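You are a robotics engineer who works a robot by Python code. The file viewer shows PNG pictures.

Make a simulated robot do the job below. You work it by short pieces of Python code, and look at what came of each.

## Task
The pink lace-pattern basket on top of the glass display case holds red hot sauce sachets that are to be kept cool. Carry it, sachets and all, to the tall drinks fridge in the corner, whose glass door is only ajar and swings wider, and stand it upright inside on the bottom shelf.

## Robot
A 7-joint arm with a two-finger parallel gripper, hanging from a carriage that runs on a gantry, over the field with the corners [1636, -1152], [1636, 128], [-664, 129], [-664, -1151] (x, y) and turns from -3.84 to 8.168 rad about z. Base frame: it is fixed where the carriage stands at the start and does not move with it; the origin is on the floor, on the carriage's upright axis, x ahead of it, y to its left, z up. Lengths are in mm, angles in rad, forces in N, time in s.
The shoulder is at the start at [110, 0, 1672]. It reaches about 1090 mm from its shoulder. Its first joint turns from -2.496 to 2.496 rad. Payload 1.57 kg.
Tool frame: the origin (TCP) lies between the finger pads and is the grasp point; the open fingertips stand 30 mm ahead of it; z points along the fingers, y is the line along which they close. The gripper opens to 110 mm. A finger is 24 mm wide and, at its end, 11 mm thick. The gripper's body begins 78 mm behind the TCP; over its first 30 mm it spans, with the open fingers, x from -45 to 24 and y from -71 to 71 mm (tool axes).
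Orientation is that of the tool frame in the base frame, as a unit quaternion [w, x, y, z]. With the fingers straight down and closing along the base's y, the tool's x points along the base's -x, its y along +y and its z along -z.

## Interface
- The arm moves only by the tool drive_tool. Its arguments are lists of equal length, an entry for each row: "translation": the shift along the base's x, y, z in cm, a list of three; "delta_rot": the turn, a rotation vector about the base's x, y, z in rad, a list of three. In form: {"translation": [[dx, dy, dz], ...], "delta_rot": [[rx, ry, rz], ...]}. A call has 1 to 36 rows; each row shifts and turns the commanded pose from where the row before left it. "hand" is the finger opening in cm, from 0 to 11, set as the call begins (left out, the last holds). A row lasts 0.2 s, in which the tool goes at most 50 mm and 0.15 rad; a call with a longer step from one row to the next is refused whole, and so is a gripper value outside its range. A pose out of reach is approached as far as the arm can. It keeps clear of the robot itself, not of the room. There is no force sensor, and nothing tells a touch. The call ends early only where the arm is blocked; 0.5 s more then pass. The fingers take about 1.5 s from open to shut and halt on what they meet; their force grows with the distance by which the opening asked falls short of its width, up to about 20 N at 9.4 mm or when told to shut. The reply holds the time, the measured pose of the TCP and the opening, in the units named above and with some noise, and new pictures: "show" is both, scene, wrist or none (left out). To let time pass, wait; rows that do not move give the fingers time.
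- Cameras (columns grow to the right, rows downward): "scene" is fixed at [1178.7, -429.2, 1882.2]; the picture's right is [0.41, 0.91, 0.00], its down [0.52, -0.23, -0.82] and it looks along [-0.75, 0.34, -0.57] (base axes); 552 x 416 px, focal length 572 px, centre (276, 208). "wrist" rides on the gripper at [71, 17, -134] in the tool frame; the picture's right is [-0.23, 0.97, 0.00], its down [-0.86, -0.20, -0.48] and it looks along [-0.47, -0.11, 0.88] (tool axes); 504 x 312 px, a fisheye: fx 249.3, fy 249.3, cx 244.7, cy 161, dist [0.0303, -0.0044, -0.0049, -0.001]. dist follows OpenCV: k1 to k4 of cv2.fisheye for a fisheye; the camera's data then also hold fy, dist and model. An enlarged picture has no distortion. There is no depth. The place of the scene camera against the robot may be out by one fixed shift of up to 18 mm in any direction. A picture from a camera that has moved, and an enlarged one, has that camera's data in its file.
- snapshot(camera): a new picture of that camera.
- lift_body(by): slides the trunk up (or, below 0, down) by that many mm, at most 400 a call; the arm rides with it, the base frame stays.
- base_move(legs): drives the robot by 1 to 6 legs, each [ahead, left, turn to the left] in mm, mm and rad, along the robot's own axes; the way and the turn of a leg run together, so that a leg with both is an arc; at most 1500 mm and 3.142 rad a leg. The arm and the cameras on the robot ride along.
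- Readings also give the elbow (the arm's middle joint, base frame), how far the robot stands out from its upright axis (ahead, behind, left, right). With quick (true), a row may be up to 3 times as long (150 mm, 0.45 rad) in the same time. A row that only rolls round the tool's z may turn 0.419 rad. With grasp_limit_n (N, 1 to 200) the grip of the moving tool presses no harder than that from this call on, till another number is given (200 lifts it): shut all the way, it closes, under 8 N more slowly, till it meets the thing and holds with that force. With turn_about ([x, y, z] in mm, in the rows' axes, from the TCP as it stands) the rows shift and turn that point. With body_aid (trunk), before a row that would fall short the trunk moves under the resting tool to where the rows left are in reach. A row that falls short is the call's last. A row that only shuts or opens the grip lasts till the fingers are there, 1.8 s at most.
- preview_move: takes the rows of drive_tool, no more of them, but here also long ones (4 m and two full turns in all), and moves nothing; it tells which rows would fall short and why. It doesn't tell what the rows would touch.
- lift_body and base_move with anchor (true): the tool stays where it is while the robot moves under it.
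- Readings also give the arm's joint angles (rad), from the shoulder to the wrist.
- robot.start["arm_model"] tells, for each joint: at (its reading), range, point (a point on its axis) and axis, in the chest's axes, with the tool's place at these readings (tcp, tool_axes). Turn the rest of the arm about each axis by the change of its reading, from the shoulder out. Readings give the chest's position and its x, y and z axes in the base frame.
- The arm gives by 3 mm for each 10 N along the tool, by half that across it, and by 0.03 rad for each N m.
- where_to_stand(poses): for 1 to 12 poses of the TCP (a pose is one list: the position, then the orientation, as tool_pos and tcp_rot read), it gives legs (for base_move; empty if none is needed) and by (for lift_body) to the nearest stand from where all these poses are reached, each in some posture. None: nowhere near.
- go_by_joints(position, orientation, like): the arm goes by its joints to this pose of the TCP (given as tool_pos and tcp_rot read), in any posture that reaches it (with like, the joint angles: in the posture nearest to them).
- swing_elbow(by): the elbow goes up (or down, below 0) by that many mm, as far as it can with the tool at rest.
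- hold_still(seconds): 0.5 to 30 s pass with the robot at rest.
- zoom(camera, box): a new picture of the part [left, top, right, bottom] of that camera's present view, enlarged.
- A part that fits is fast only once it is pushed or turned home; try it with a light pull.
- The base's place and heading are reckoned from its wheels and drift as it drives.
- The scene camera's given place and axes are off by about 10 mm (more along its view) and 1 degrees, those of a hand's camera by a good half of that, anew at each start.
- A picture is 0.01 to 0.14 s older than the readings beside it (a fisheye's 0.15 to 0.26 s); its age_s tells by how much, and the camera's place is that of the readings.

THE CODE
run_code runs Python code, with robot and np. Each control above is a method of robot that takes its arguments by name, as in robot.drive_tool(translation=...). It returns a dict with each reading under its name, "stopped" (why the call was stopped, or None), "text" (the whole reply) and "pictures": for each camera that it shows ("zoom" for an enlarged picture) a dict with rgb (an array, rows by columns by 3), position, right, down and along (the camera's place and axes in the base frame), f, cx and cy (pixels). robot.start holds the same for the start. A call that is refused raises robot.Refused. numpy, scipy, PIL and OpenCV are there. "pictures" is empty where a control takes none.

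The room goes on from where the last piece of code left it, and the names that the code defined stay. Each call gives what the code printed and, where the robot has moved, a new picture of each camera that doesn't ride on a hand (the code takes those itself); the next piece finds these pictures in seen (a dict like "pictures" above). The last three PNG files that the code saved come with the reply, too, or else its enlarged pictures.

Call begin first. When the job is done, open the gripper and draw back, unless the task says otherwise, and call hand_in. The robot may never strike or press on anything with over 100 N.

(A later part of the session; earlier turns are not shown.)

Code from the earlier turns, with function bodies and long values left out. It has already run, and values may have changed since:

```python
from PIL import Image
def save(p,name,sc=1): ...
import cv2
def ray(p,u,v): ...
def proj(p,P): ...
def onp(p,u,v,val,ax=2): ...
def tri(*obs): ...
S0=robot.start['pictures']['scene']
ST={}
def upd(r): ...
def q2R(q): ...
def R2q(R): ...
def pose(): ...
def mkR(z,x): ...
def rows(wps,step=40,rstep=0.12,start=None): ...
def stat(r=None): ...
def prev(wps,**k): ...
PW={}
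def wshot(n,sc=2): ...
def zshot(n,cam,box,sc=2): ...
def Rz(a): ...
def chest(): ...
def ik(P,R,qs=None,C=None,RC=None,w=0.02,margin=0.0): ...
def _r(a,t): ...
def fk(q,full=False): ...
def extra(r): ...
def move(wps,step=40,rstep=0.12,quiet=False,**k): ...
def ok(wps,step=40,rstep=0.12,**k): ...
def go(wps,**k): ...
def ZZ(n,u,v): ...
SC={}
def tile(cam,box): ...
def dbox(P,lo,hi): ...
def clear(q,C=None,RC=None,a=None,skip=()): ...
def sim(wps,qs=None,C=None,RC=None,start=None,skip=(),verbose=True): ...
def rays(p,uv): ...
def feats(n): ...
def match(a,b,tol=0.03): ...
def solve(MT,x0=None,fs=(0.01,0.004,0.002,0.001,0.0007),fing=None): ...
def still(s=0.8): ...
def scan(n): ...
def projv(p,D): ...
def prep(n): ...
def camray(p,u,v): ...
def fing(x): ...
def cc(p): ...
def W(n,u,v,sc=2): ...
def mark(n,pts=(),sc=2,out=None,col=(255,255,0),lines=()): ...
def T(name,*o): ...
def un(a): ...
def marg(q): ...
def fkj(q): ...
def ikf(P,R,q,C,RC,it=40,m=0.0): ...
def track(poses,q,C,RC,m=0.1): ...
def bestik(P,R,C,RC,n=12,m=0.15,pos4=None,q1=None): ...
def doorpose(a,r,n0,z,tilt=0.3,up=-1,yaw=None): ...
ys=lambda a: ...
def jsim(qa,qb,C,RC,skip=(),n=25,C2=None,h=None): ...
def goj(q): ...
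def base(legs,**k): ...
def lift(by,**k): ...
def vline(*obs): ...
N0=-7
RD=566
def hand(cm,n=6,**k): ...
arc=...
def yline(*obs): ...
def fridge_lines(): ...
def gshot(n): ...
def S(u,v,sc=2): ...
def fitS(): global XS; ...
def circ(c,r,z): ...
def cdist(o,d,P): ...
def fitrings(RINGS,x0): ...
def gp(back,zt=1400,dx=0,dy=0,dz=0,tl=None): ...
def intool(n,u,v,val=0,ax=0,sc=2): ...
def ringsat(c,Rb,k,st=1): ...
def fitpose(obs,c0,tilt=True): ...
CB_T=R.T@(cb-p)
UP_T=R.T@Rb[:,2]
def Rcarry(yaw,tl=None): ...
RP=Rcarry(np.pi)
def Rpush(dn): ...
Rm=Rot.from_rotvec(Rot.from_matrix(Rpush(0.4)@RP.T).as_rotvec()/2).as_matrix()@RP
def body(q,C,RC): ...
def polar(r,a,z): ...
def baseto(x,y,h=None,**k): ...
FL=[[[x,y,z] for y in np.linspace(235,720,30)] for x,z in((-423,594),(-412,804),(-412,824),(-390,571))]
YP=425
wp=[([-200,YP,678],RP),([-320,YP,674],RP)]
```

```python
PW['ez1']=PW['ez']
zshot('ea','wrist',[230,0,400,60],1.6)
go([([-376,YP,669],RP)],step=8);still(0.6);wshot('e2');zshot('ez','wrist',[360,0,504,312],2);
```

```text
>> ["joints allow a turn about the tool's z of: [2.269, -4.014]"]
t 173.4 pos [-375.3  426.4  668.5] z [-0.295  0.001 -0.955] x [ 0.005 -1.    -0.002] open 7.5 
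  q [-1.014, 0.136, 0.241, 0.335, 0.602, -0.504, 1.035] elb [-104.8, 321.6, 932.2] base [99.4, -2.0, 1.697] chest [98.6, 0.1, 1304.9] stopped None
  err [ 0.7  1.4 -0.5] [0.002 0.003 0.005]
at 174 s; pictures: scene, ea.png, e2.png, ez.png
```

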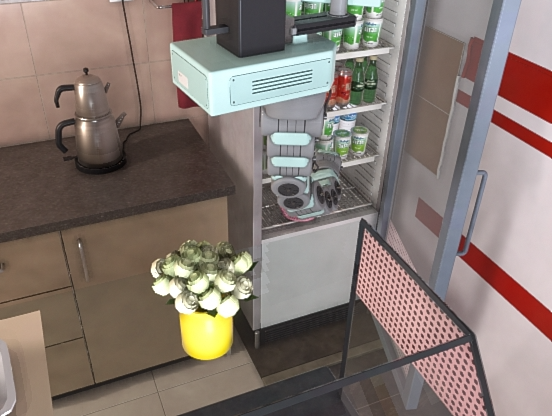

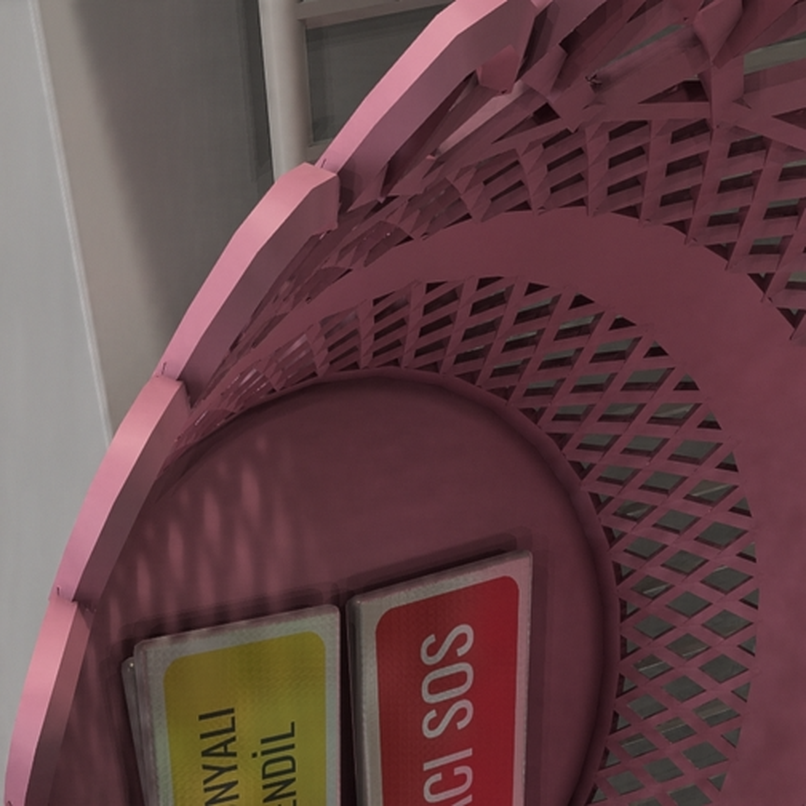

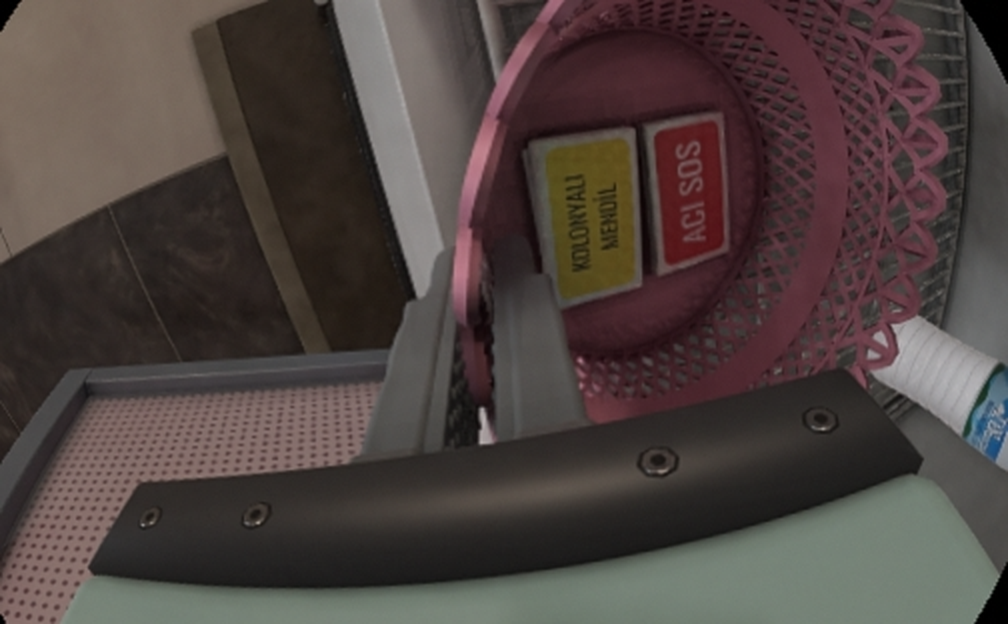

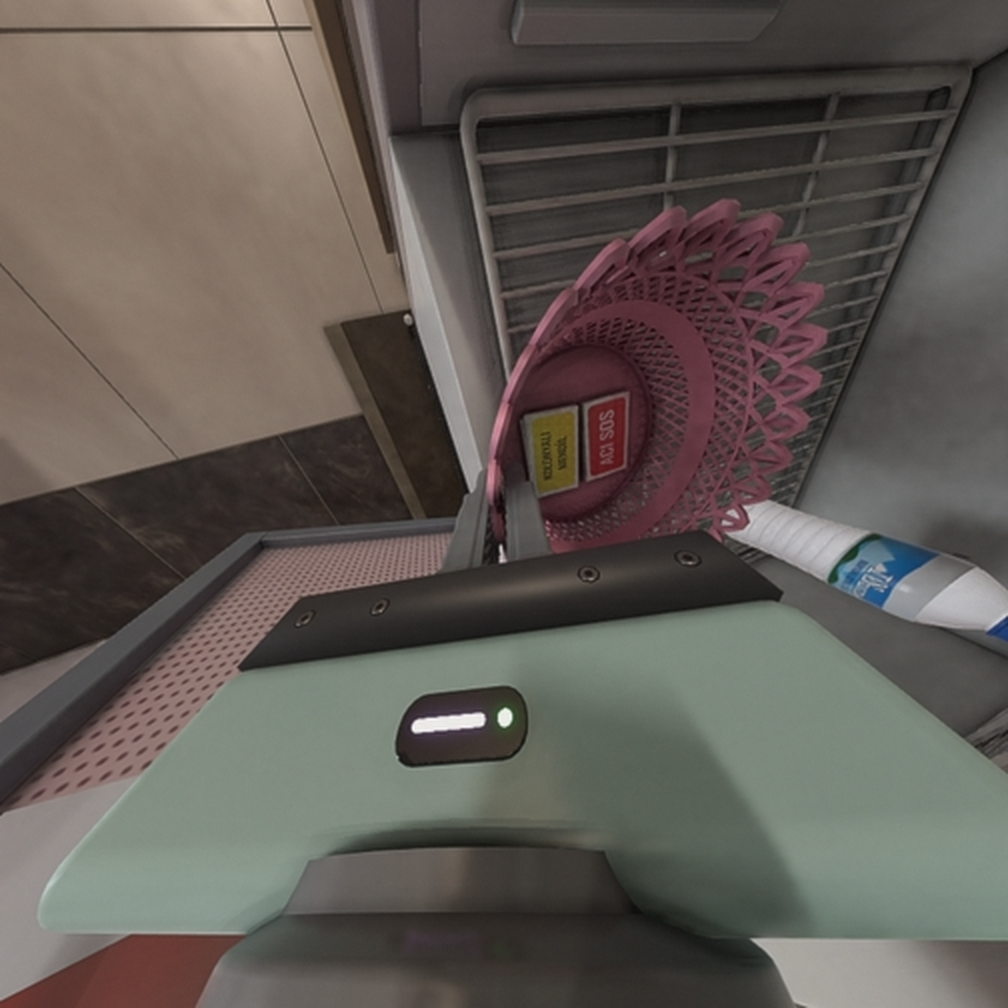

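```python
t=tile('wrist',[360,0,504,200]);w=SC['e0']['w']
PW['ez0']=dict(t,position=w['position'],right=w['right'],down=w['down'],along=w['along'])
T('junction1',('ez1',562,159),('ez',476,159),('ez0',608,256))
T('junction2',('ez1',564,205),('ez',484,210),('ez0',594,324))
T('cross',('ez1',731,138),('ez',674,141),('ez0',803,230))
T('sill',('ez1',481,139),('ez',391,135),('ez0',482,229))
p,R=pose();print('basket foot',p+R@CB_T,R@UP_T)
```

```text
junction1 [-418.  259.  603.] [0.5, 1.1, 0.6]
junction2 [-417.  278.  604.] [0.9, 1.2, 0.4]
cross [-558.  254.  595.] [1.0, 1.4, 0.7]
sill [-380.  233.  577.] [0.5, 0.9, 0.5]
basket foot [-461.42   428.162  606.434] [-0.018 -0.004  1.   ]
at 174 s; pictures: 417_zoom.png
```

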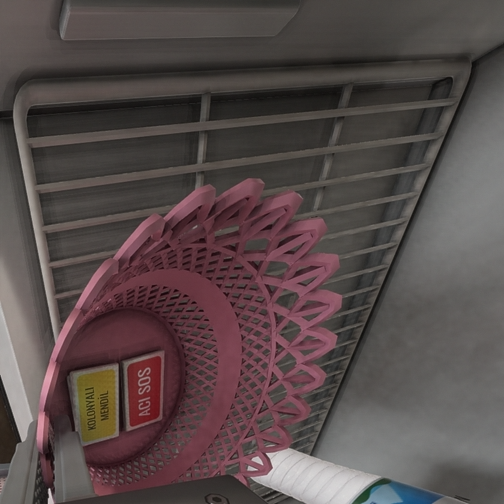

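```python
def gray(p): return cv2.cvtColor(p['rgb'],cv2.COLOR_RGB2GRAY).astype(np.float32)
def patch(): return gray(tile('wrist',[385,60,445,120]))
ref=patch();win=cv2.createHanningWindow(ref.shape[::-1],cv2.CV_32F)
def step(d,n=2,**k):
    r=upd(robot.drive_tool(translation=[(np.array(d)/10/n).tolist()]*n,delta_rot=[[0,0,0]]*n,**k));return r
for i in range(5):
    r=step([0,0,-2.5]);still(0.5)
    s,c=cv2.phaseCorrelate(ref.copy(),patch(),win);p,R=pose();print(p,R[:,2],ST['opening'],np.round(s,1),round(c,2),r['stopped'])
    if np.hypot(*s)>5 or r['stopped']:break
wshot('e3');
```

```text
[-376.6  427.3  666.3] [-0.291 -0.001 -0.957] 7.5 [-0.1  0. ] 0.85 None
[-375.8  426.1  664.5] [-0.291 -0.001 -0.957] 7.5 [-0.  0.] 0.82 None
[-374.5  427.5  661.3] [-0.291 -0.001 -0.957] 7.5 [-0.  0.] 0.79 None
[-376.3  427.   659.2] [-0.292 -0.002 -0.956] 7.5 [3.8 0.5] 0.83 None
[-376.4  427.1  658.9] [-0.299 -0.001 -0.954] 7.1 [5.  3.4] 0.79 None
at 180 s; pictures: scene, e3.png
```

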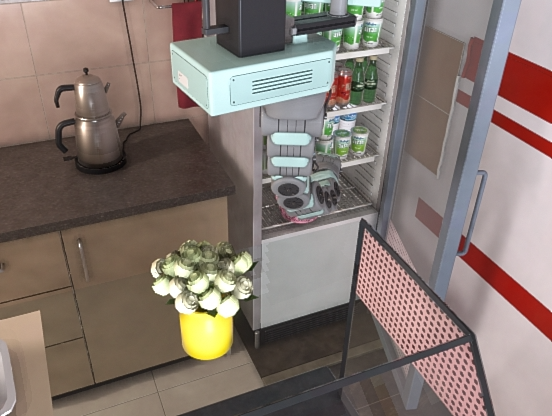

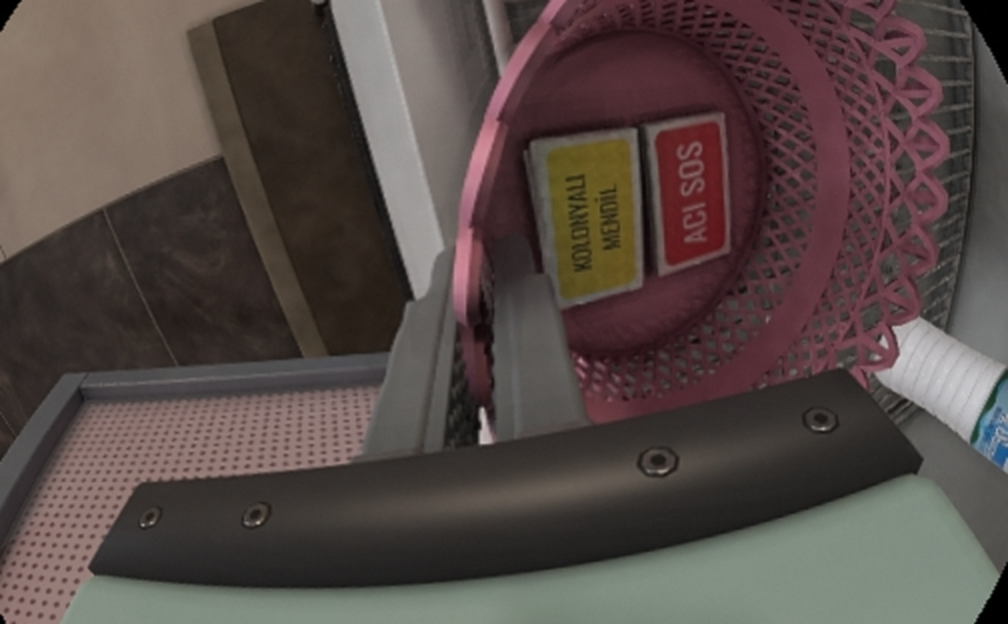

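```python
step([0,0,1.0]);hand(2.4,n=6);still(1.0);stat();wshot('e4');
```

```text
>> ["joints allow a turn about the tool's z of: [2.094, -4.014]"]
opening 24.4
t 183.1 pos [-375.9  426.9  657.9] z [-0.29  -0.005 -0.957] x [ 0.008 -1.     0.003] open 24.4 
  q [-1.025, 0.141, 0.236, 0.318, 0.592, -0.492, 1.014] elb [-108.5, 320.1, 929.1] base [99.4, -2.0, 1.697] chest [98.6, 0.2, 1304.7] stopped None
at 183 s; pictures: scene, e4.png
```

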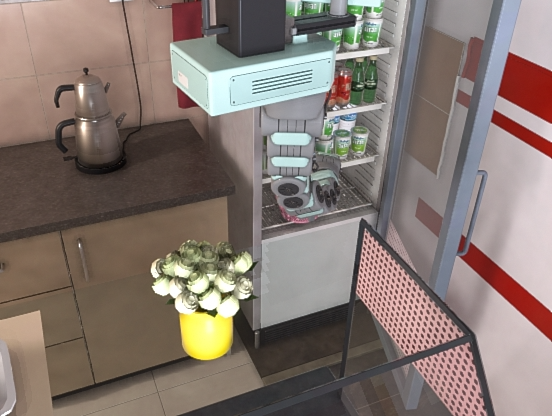

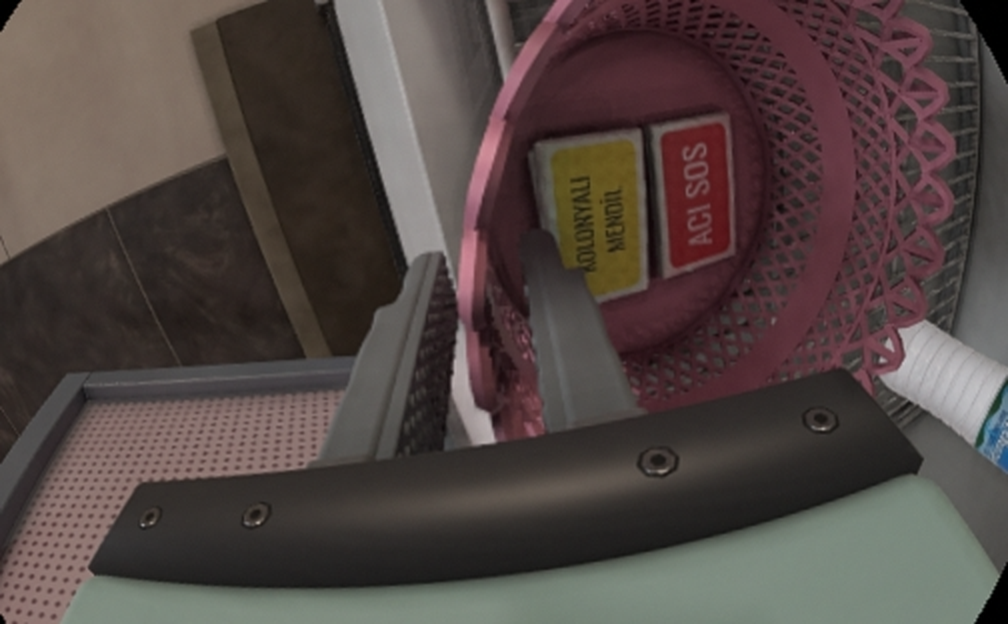

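```python
HOLD=False
p,R=pose()
wp=[(p-RP[:,2]*88,RP),(np.array([-250,YP,748.]),RP)]
sim(wp);go(wp[:1],step=10);still(0.5);wshot('e5');go(wp[1:],step=25);still(0.5);wshot('e6');
```

```text
sim: maxerr 0 q [-0.668  0.059  0.338  0.507  0.922 -0.607  1.169] {'wall': 287, 'counter': 201, 'case': 338, 'fridge': 106, 'shelves': -2, 'fbase': 183, 'shelf1': 167, 'door': 177}
  >> ["joints allow a turn about the tool's z of: [2.443, -4.189]"]
t 185.4 pos [-349.7  426.8  742. ] z [-0.292  0.004 -0.956] x [-0.001 -1.    -0.004] open 24.4 
  q [-0.892, 0.12, 0.26, 0.429, 0.684, -0.595, 1.145] elb [-75.5, 334.2, 954.2] base [99.4, -2.0, 1.697] chest [98.7, 0.1, 1304.3] stopped None
  err [ 0.5 -0.1 -0.1] [ 0.004  0.    -0.001]
  >> ["joints allow a turn about the tool's z of: [2.094, -4.189]"]
t 187.3 pos [-251.7  425.2  748.4] z [-0.294  0.006 -0.956] x [-0.001 -1.    -0.006] open 24.4 
  q [-0.7, 0.058, 0.387, 0.504, 1.0, -0.59, 1.21] elb [28.6, 348.2, 964.3] base [99.4, -2.0, 1.697] chest [97.5, 0.6, 1303.0] stopped None
  err [-1.7  0.2  0.4] [ 0.006  0.001 -0.001]
at 188 s; pictures: scene, e5.png, e6.png
```

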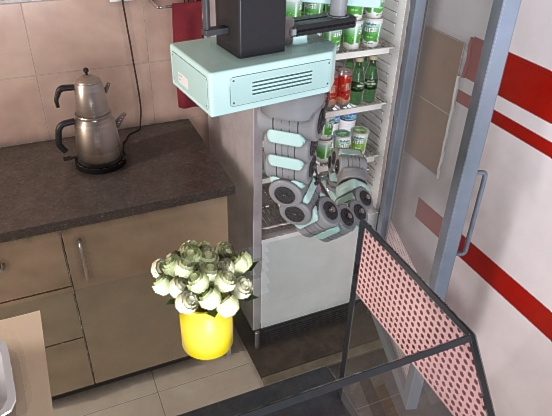

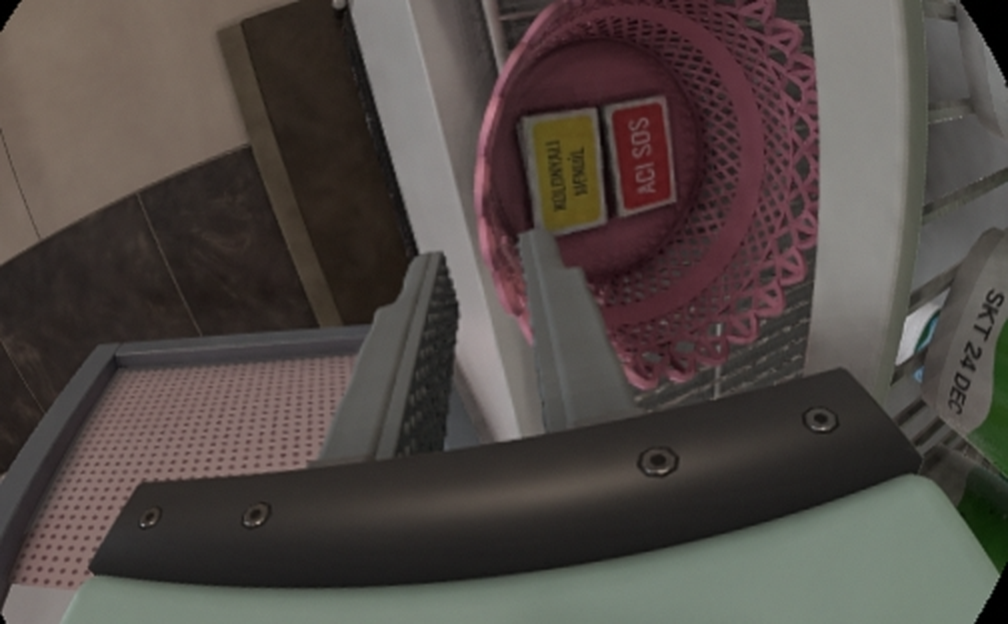

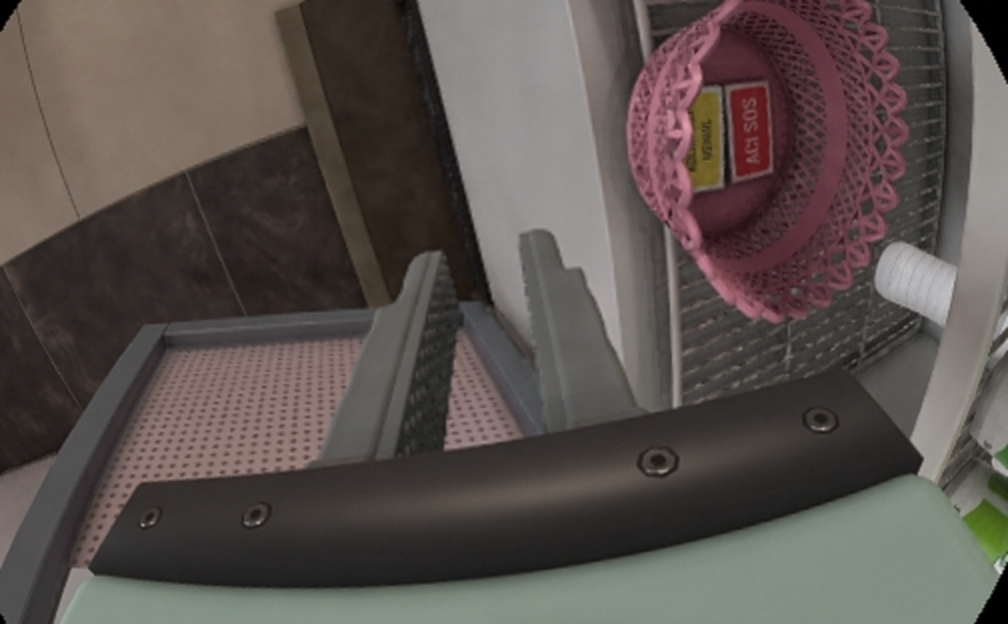

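```python
FING=True
RU=Rpush(0.4)
wp=[(np.array([-230,YP,710.]),Rm),(np.array([-280,YP+2,640.]),RU)]
wq=[(np.array([-340,YP+2,636.]),RU),(np.array([-455,YP+2,636.]),RU)]
sim(wp);sim(wp+wq);print(ok(wp+wq))
go(wp,step=25,rstep=0.08,hand=4.5);still(0.6);wshot('p0');
```

```text
sim: maxerr 0 q [-0.215  0.027  0.046  0.286  1.367 -0.391  1.347] {'wall': 251, 'counter': 214, 'case': 322, 'fridge': 145, 'shelves': 100, 'fbase': 95, 'shelf1': 115, 'door': 104}
sim: maxerr 0 q [-0.387  0.152 -0.079  0.134  1.376 -0.268  1.154] {'wall': 251, 'counter': 208, 'case': 322, 'fridge': 114, 'shelves': 49, 'fbase': 42, 'shelf1': 17, 'door': 104}
True
  >> ["joints allow a turn about the tool's z of: [1.571, -4.189]"]
t 192.6 pos [-276.   426.8  639.8] z [-0.922 -0.001 -0.387] x [-0.387  0.003  0.922] open 45.5 
  q [-0.194, 0.028, 0.042, 0.283, 1.358, -0.396, 1.335] elb [61.8, 247.1, 825.9] base [99.4, -2.1, 1.697] chest [98.8, 0.0, 1305.4] stopped None
  err [ 4.  -0.2 -0.2] [-0.003  0.003 -0.001]
at 193 s; pictures: scene, p0.png
```

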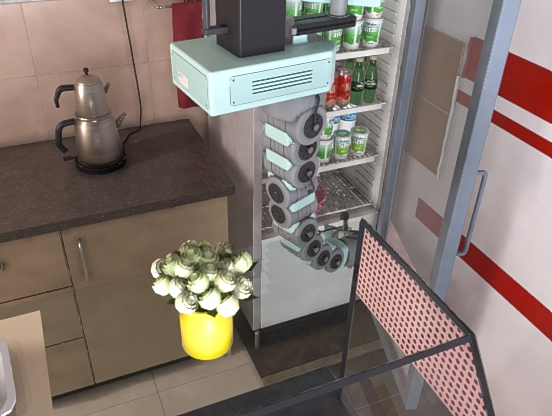

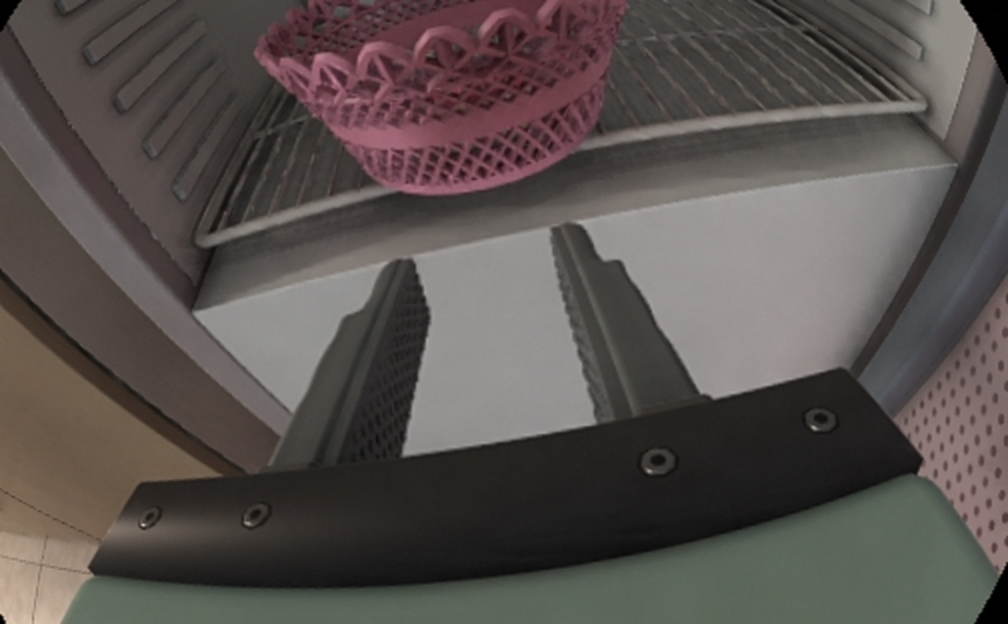

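```python
obs=[('p0',4,[(372,175),(400,190),(450,194),(510,182),(565,155)]),('p0',0,[(257,48),(330,57),(378,45),(442,30),(503,12)]),
('e6',0,[(885,35),(898,65),(906,98),(906,132),(903,166),(893,200),(880,228),(858,258),(775,322),(748,318)]),('e6',4,[(634,95),(627,135),(638,185)])]
cb,Rb=fitpose(obs,[-465,428,598.])
YB=cb[1]
go([([-335,YB,636],RU)],step=15,quiet=True);go([([-390,YB,636],RU)],step=5);still(0.6);wshot('p1');
```

```text
centre [-463.73   426.059  597.208] tilt deg [-1.505 -0.019] rms 1.5021993865811758
  >> ["joints allow a turn about the tool's z of: [1.745, -4.189]"]
  err [ 0.  -1.1  0. ] [-0.002 -0.001  0.001]
  >> ["joints allow a turn about the tool's z of: [1.745, -4.189]"]
t 197.2 pos [-391.6  427.7  637. ] z [-0.922  0.006 -0.388] x [-0.388  0.001  0.922] open 45.5 
  q [-0.29, 0.091, -0.063, 0.209, 1.253, -0.319, 1.281] elb [-25.8, 272.8, 840.6] base [99.4, -2.0, 1.697] chest [98.8, -0.1, 1305.4] stopped None
  err [-1.6  1.6  1. ] [ 0.001  0.001 -0.006]
at 198 s; pictures: scene, p1.png
```

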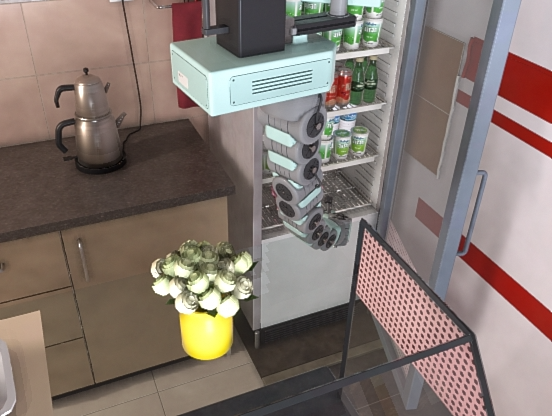

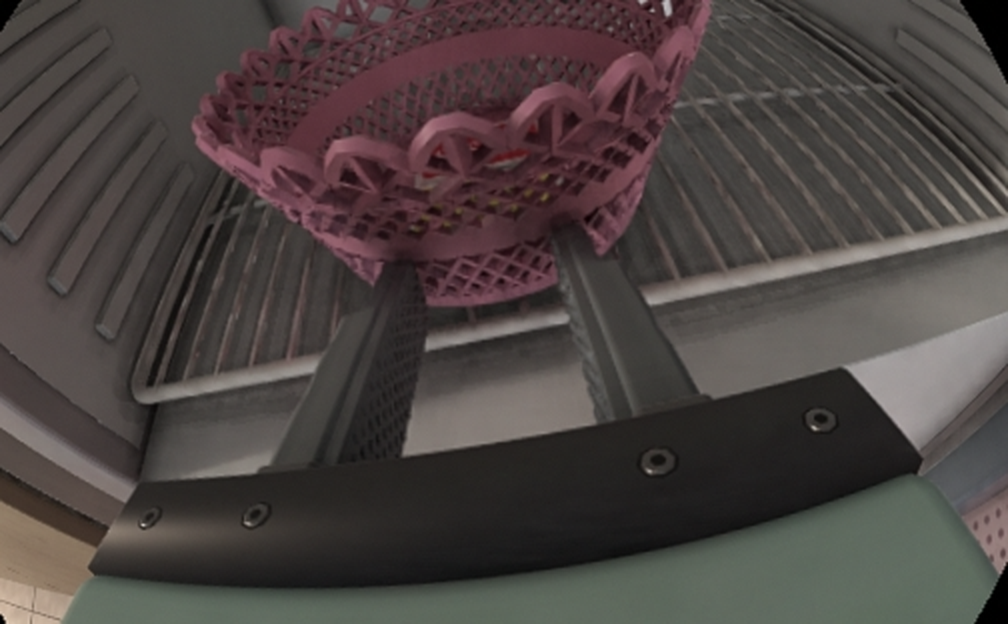

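```python
go([([-468,YB,636],RU)],step=6);still(0.5);wshot('p2')
go([([-400,YB,638],RU)],step=12,quiet=True)
go([([-270,YB,690],Rpush(0.15))],step=25);scan('p3');
```

```text
>> ["joints allow a turn about the tool's z of: [2.618, -4.014]"]
t 200.9 pos [-468.   425.2  633.7] z [-0.923 -0.002 -0.386] x [-0.386  0.001  0.923] open 45.5 
  q [-0.309, 0.175, -0.122, 0.093, 1.386, -0.257, 1.042] elb [-86.9, 306.8, 867.8] base [99.5, -2.0, 1.697] chest [98.8, -0.5, 1303.4] stopped None
  err [ 0.  -0.9 -2.3] [-0.002  0.004  0.001]
  >> ["joints allow a turn about the tool's z of: [1.745, -4.189]"]
  err [0.  0.3 1.8] [ 0.001 -0.001  0.002]
  >> ["joints allow a turn about the tool's z of: [1.745, -4.014]"]
t 204.9 pos [-271.  427.  689.] z [-0.989 -0.001 -0.15 ] x [-0.15  -0.002  0.989] open 45.5 
  q [-0.049, 0.031, 0.016, 0.26, 1.532, -0.456, 1.154] elb [70.2, 242.3, 824.2] base [99.4, -2.0, 1.697] chest [98.9, 0.4, 1305.1] stopped None
  err [-1.   0.9 -1. ] [ 0.001 -0.     0.002]
at 206 s; pictures: scene, p2.png, p3.png
```

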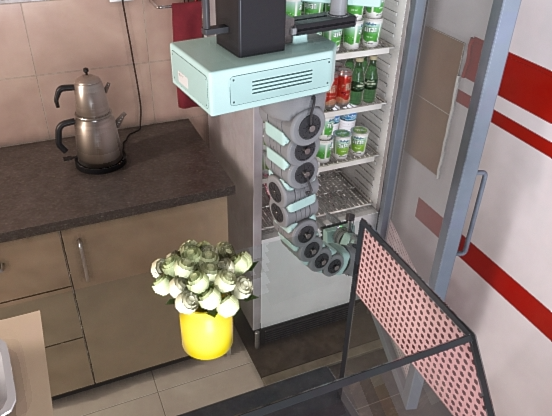

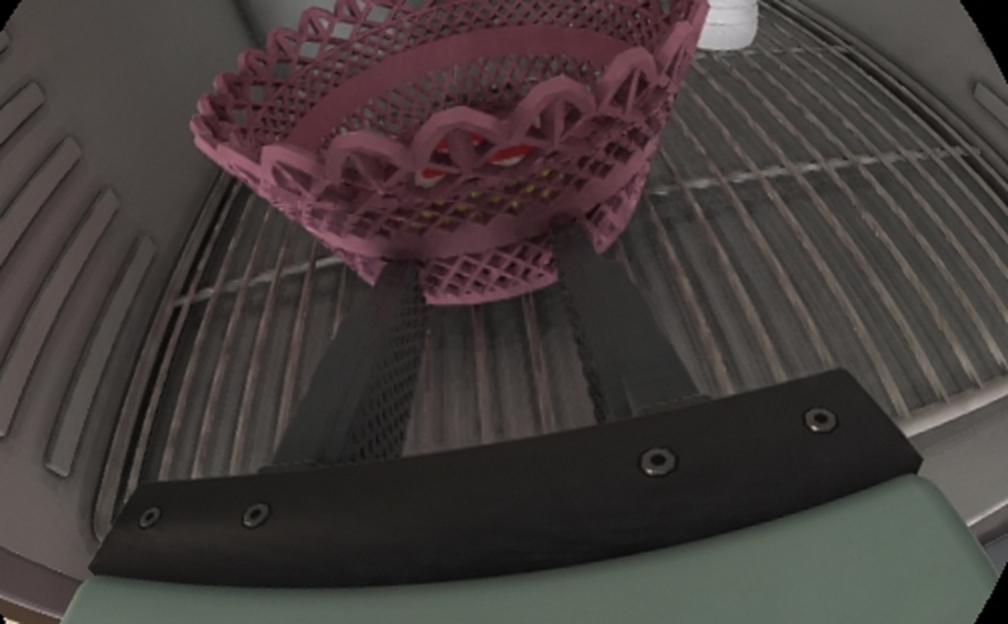

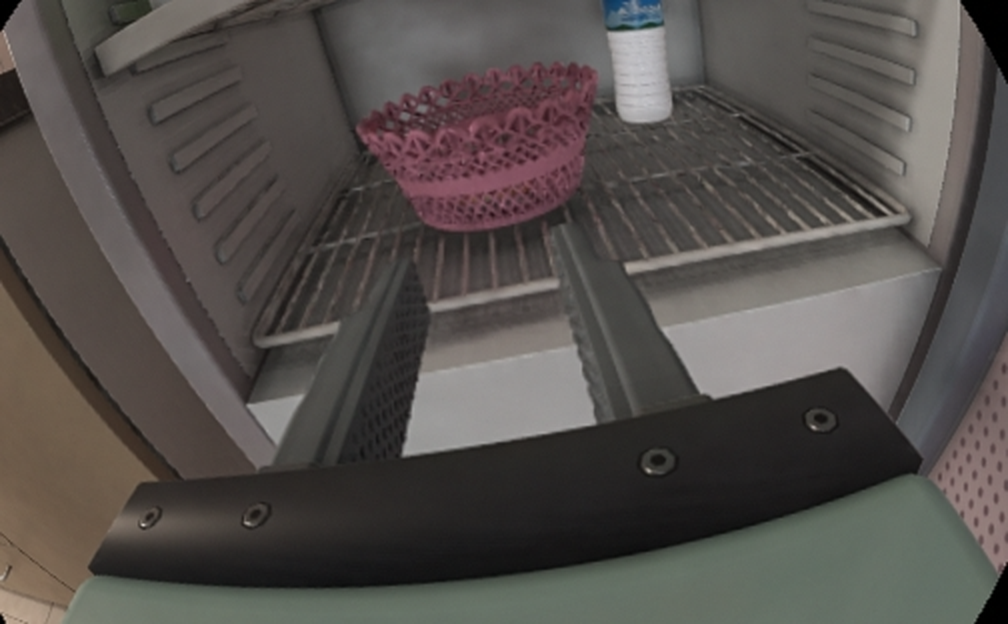

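```python
obs=[('p3',4,[(425,222),(460,232),(510,225),(560,205)]),('p3',0,[(358,128),(375,114),(407,95),(447,81),(492,70),(538,63),(575,63),(598,72),(487,117),(453,126),(520,110)]),
('p2',0,[(193,123),(200,100),(222,76),(248,54),(280,30),(280,150),(360,135),(460,113),(560,82),(632,52)])]
cb,Rb=fitpose(obs,[-578,428,598.])
print('bottle',onp(*W('p3',647,122),596))
C,RC=chest();q=np.array(ST['joint angles']);C2=np.array([284,20,C[2]]);C3=np.array([284,20,1385.])
print(jsim(q,q,C,RC,C2=C2)[0],jsim(q,q,C2,RC,C2=C3)[0])
wpA=[([60,400,740],mkR([-0.9,0.3,-0.25],[0,0,1])),([260,430,720],mkR([-0.85,0.42,-0.3],[0,0,1])),doorpose(np.radians(72.3),665,N0,720,0.3,1,ys(73))]
wpB=[doorpose(np.radians(72),RD,N0,720,0.3,1,ys(72))]+[doorpose(np.radians(a),RD,N0,720,0.3,1,ys(a)) for a in range(69,27,-3)]+[doorpose(np.radians(30),700,N0,720,0.3,1,ys(30))]
q1,_,_=sim(wpA,qs=q,C=C3,RC=RC);sim(wpB,qs=q1,C=C3,RC=RC,skip=('door',));
```

```text
centre [-576.105  426.45   597.877] tilt deg [1.17  0.343] rms 1.0328449869713983
bottle [-715.465  606.154  596.   ]
{'wall': 244, 'counter': 221, 'case': 168, 'fridge': 150, 'shelves': 156, 'fbase': 138, 'shelf1': 146, 'door': 57} {'wall': 244, 'counter': 293, 'case': 168, 'fridge': 307, 'shelves': 296, 'fbase': 294, 'shelf1': 317, 'door': 57}
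sim: maxerr 0 q [ 0.421  0.111  0.207  0.139  1.675 -0.528  0.937] {'wall': 137, 'counter': 304, 'case': 66, 'fridge': 331, 'shelves': 328, 'fbase': 354, 'shelf1': 372, 'door': 47}
sim: maxerr 0 q [ 0.345 -0.342 -0.087  0.343  1.975 -0.345  0.287] {'wall': 110, 'counter': 168, 'case': 111, 'fridge': 241, 'shelves': 279, 'fbase': 280, 'shelf1': 299}
at 206 s; pictures: none, as the robot has not moved
```

```python
go([([-260,385,700],mkR([-0.95,0.15,-0.2],[0,0,1]))],step=25)
baseto(284,20);lift(1385-ST['chest position'][2])
wpA=[([60,385,750],mkR([-0.9,0.3,-0.25],[0,0,1])),([275,430,720],mkR([-0.85,0.42,-0.3],[0,0,1])),doorpose(np.radians(72.3),675,N0,720,0.3,1,ys(73))]
q1,e,mn=sim(wpA)
if e<3 and min(mn.values())>40:
    go(wpA,step=25,hand=11);still(0.6);wshot('r0')
```

```text
>> ["joints allow a turn about the tool's z of: [1.745, -4.189]"]
t 206.5 pos [-260.8  383.7  700.2] z [-0.966  0.154 -0.209] x [-0.206  0.032  0.978] open 45.5 
  q [-0.086, -0.068, 0.005, 0.37, 1.478, -0.387, 1.332] elb [74.3, 147.1, 822.7] base [99.4, -2.1, 1.697] chest [99.0, 0.2, 1305.1] stopped None
  err [-0.8 -1.3  0.2] [ 0.    -0.005 -0.001]
t 208.2 pos [-73.5 403.7 699.6] z [-0.968  0.15  -0.203] x [-0.201  0.032  0.979] open 45.5 
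  q [-0.082, -0.068, 0.005, 0.368, 1.482, -0.389, 1.325] elb [266.6, 169.9, 821.0] base [283.2, 18.5, 1.694] chest [284.7, 19.9, 1304.9] stopped None
t 209.7 pos [-73.2 404.7 779.9] z [-0.968  0.15  -0.203] x [-0.201  0.032  0.979] open 45.5 
  q [-0.084, -0.068, 0.005, 0.368, 1.482, -0.389, 1.326] elb [266.7, 169.3, 900.9] base [284.3, 18.6, 1.701] chest [286.5, 19.5, 1385.1] stopped None
sim: maxerr 0 q [ 0.409  0.116  0.219  0.129  1.69  -0.533  0.918] {'wall': 140, 'counter': 281, 'case': 61, 'fridge': 321, 'shelves': 328, 'fbase': 361, 'shelf1': 377, 'door': 57}
  >> ["joints allow a turn about the tool's z of: [2.618, -3.84]"]
t 214.8 pos [290.1 552.9 720.6] z [-0.843  0.449 -0.298] x [-0.261  0.144  0.955] open 109.8 
  q [0.384, 0.113, 0.23, 0.129, 1.712, -0.532, 0.925] elb [444.3, 280.1, 938.9] base [284.3, 18.6, 1.701] chest [285.1, 19.9, 1385.6] stopped None
  err [-0.8 -0.2  0.6] [-0.005 -0.     0.004]
at 215 s; pictures: scene, r0.png
```

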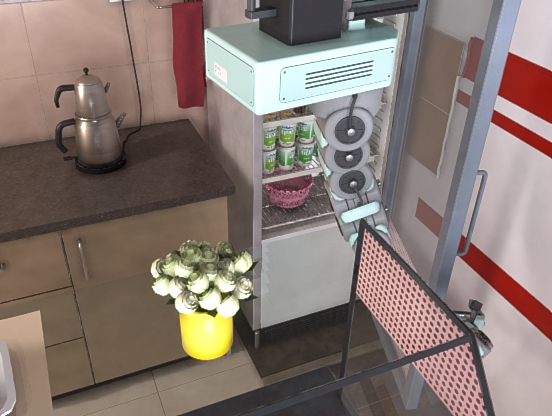

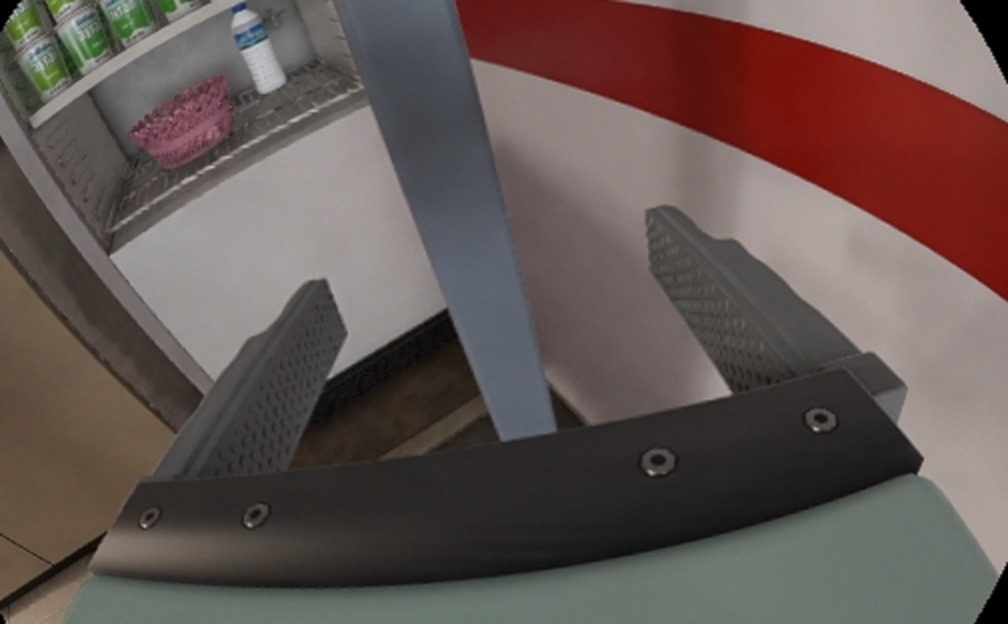

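```python
zshot('fin0','scene',[240,150,360,240],1.6)
go([doorpose(np.radians(72),RD,N0,720,0.3,1,ys(72))],step=15);hand(6.6);still(0.4);wshot('r1')
arc=[doorpose(np.radians(a),RD,N0,720,0.3,1,ys(a)) for a in [71.5,70.5,69]+list(range(67,32,-2))+[32,31,30.2,29.5,29]]
q1,e,mn=sim(arc,skip=('door',))
```

```text
>> ["joints allow a turn about the tool's z of: [1.92, -4.014]"]
t 217.4 pos [185.6 582.7 719.3] z [-0.836  0.465 -0.291] x [-0.256  0.137  0.957] open 109.8 
  q [0.25, 0.07, 0.164, 0.192, 1.751, -0.442, 1.058] elb [380.9, 276.6, 914.9] base [284.3, 18.6, 1.701] chest [285.2, 19.9, 1385.4] stopped None
  err [-0.5 -0.7 -0.7] [ 0.006  0.002 -0.002]
  >> ["joints allow a turn about the tool's z of: [1.92, -4.014]"]
opening 66.2
Traceback (most recent call last):
  File "code91", line 2, in <module>
    go([doorpose(np.radians(72),RD,N0,720,0.3,1,ys(72))],step=15);hand(6.6);still(0.4);wshot('r1')
                                                                            ~~~~~^^^^^
  File "code21", line 2, in still
    def still(s=0.8): upd(robot.hold_still(seconds=s))
                          ~~~~~~~~~~~~~~~~^^^^^^^^^^^
Refused: 0.4 is not a number from 0.5 to 30
at 220 s; pictures: scene, fin0.png
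```

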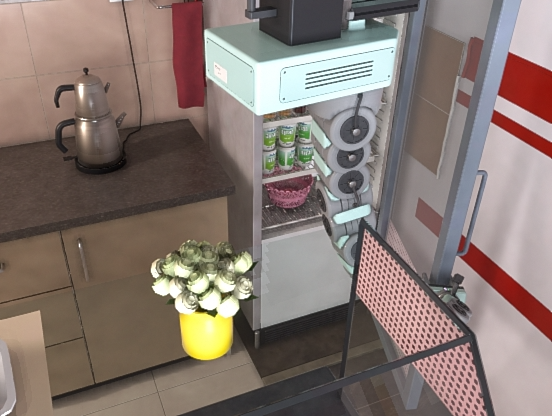

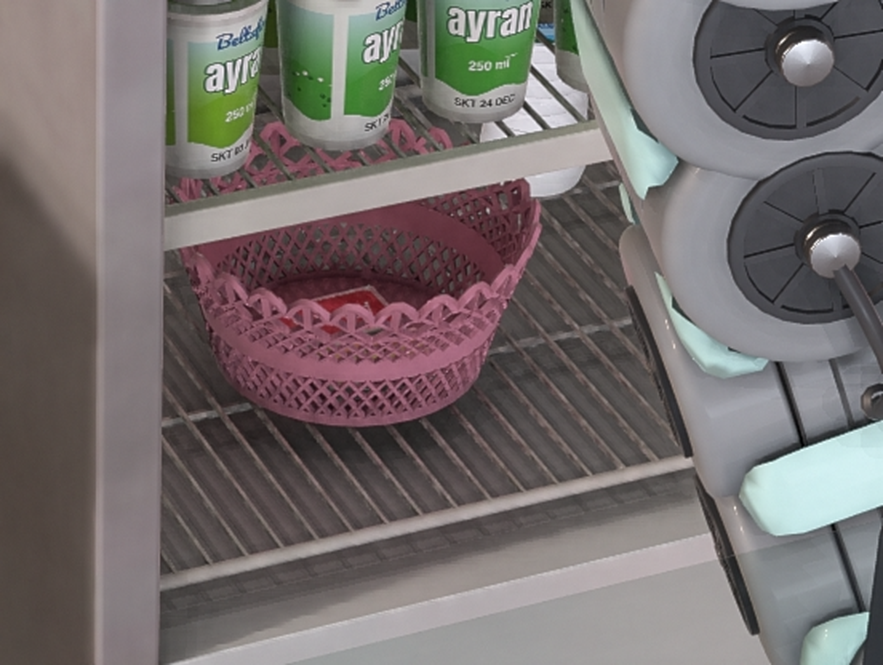

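```python
still(0.5);wshot('r1')
arc=[doorpose(np.radians(a),RD,N0,720,0.3,1,ys(a)) for a in [71.5,70.5,69]+list(range(67,32,-2))+[32,31,30.2,29.5,29]]
q1,e,mn=sim(arc,skip=('door',));print(ok(arc))
```

```text
sim: maxerr 0 q [ 0.366 -0.296 -0.267  0.333  1.579 -0.299  0.369] {'wall': 115, 'counter': 162, 'case': 104, 'fridge': 232, 'shelves': 271, 'fbase': 272, 'shelf1': 291}
True
at 220 s; pictures: scene, r1.png
```

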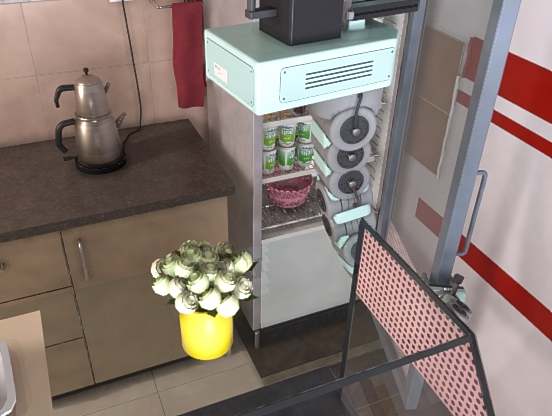

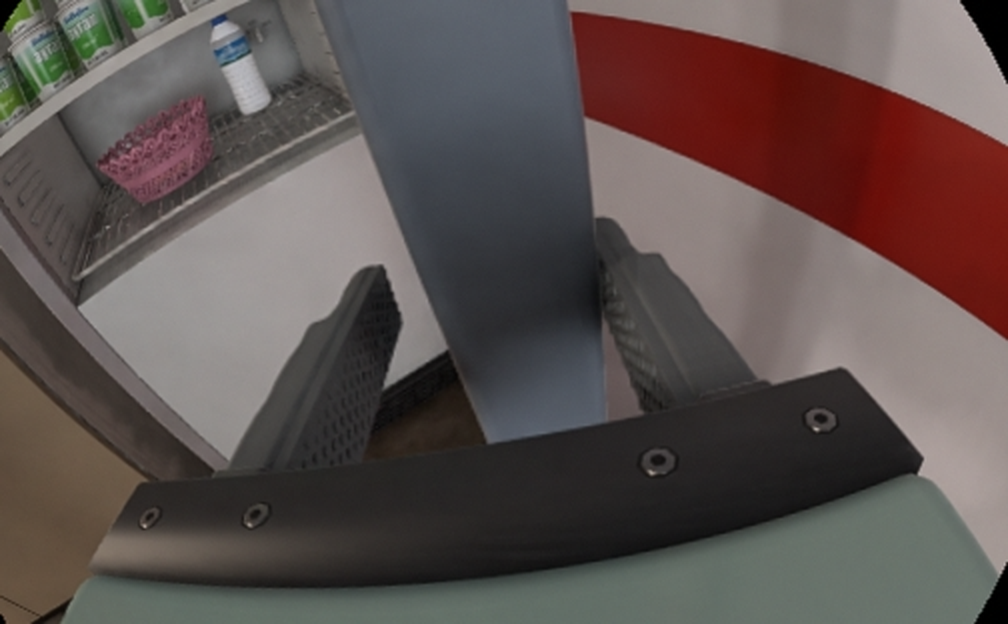

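```python
r=go(arc,step=11);still(1.0);wshot('r2')
if r and not r['stopped']:
    hand(11);DOORA=np.radians(30)
    wp=[doorpose(np.radians(29.7),680,N0,715,0.3,1,ys(30))]
    sim(wp,skip=('door',));go(wp,step=15);still(1.0);wshot('r3')
```

```text
>> ["joints allow a turn about the tool's z of: [2.967, -3.665]"]
  >> ["joints allow a turn about the tool's z of: [3.316, -3.491]"]
t 229.8 pos [-82.8 268.5 721.1] z [-0.582  0.758 -0.295] x [-0.177  0.235  0.956] open 66.2 
  q [0.319, -0.29, -0.279, 0.332, 1.604, -0.29, 0.363] elb [99.0, -58.7, 979.3] base [284.3, 18.6, 1.701] chest [285.1, 20.0, 1386.1] stopped None
  err [-1.1  1.9  1.1] [-0.001  0.003 -0.   ]
  >> ["joints allow a turn about the tool's z of: [3.316, -3.491]"]
opening 110.0
sim: maxerr 0 q [ 0.294 -0.327 -0.134  0.333  1.949 -0.331  0.262] {'wall': 468, 'counter': 161, 'case': 158, 'fridge': 252, 'shelves': 290, 'fbase': 290, 'shelf1': 309}
  >> ["joints allow a turn about the tool's z of: [3.316, -3.316]"]
t 235.1 pos [-18.4 170.4 714. ] z [-0.589  0.753 -0.295] x [-0.181  0.233  0.956] open 110.0 
  q [0.431, -0.333, -0.084, 0.339, 1.892, -0.353, 0.312] elb [149.9, -128.7, 988.6] base [284.3, 18.6, 1.701] chest [285.1, 20.0, 1386.1] stopped None
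  err [ 0.8 -0.5 -1. ] [ 0.     0.001 -0.   ]
at 236 s; pictures: scene, r2.png, r3.png
```

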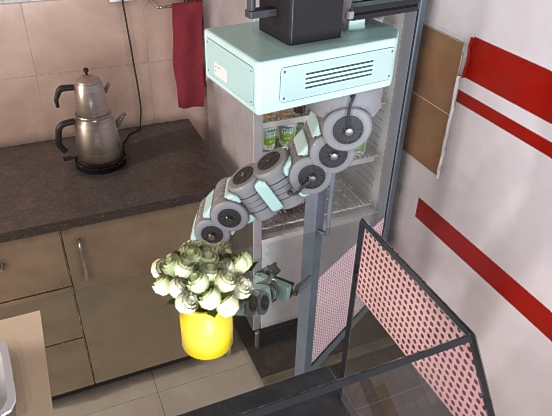

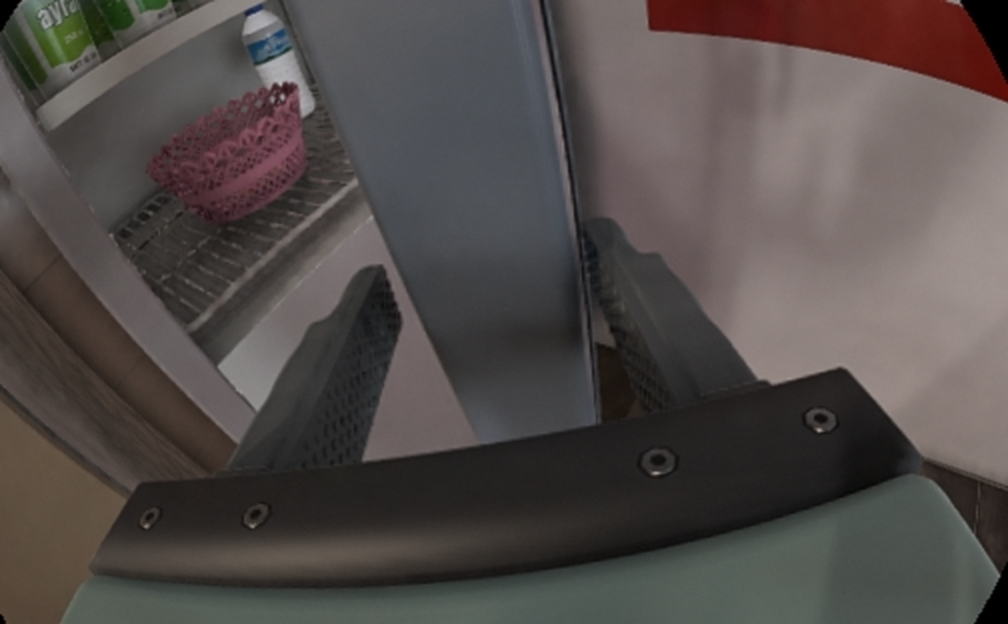

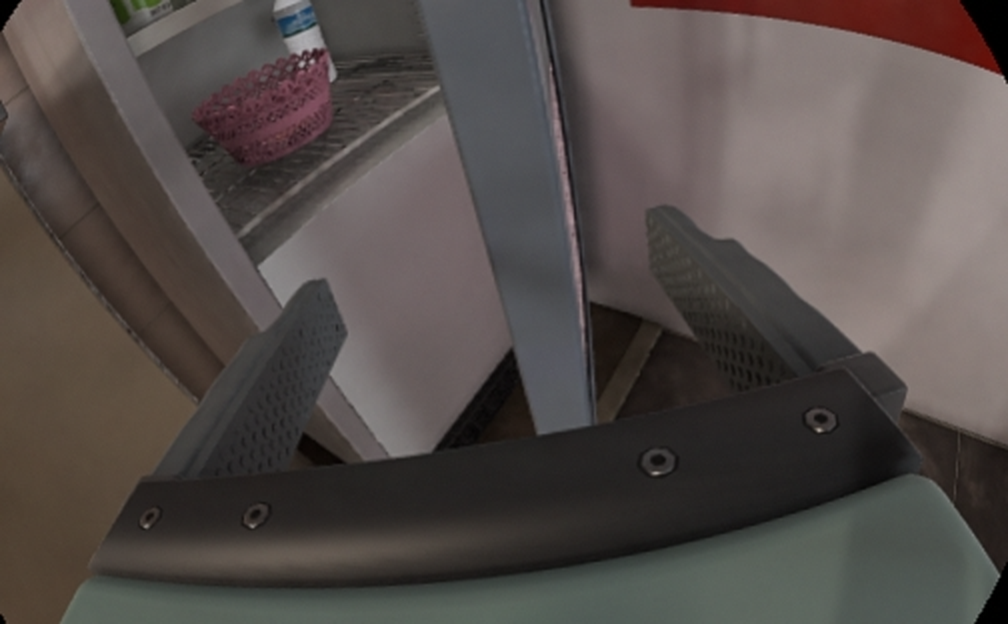

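```python
C,RC=chest();q=np.array(ST['joint angles']);C2=np.array([260,-330,C[2]]);C3=np.array([260,-330,1640.])
a=jsim(q,q,C,RC,C2=C2)[0];b=jsim(q,q,C2,RC,C2=C3)[0];print(a,b)
if min(min(a.values()),min(b.values()))>50:
    lift(1640-C[2]);baseto(260,-330);still(2)
    F=robot.snapshot(camera='scene')['pictures']['scene']
    Image.fromarray(np.hstack([S0['rgb'],F['rgb']])).resize((1656,624),Image.LANCZOS).save('cmp.png')
    zshot('fin1','scene',[240,110,400,230],1.8)
```

```text
{'wall': 531, 'counter': 157, 'case': 155, 'fridge': 298, 'shelves': 335, 'fbase': 329, 'shelf1': 351, 'door': 70} {'wall': 881, 'counter': 157, 'case': 174, 'fridge': 472, 'shelves': 486, 'fbase': 492, 'shelf1': 506, 'door': 367}
t 239.6 pos [-17.  170.7 967.4] z [-0.588  0.754 -0.294] x [-0.181  0.232  0.956] open 110.0 
  q [0.407, -0.332, -0.093, 0.339, 1.902, -0.347, 0.305] elb [149.4, -131.2, 1241.6] base [284.3, 18.6, 1.701] chest [285.4, 19.1, 1637.3] stopped None
t 241.9 pos [ -45.2 -176.2  968.1] z [-0.588  0.754 -0.294] x [-0.181  0.232  0.956] open 110.0 
  q [0.407, -0.333, -0.093, 0.339, 1.901, -0.347, 0.307] elb [124.7, -479.6, 1240.6] base [260.7, -326.3, 1.704] chest [258.6, -326.8, 1638.3] stopped None
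at 244 s; pictures: scene, cmp.png, fin1.png
```

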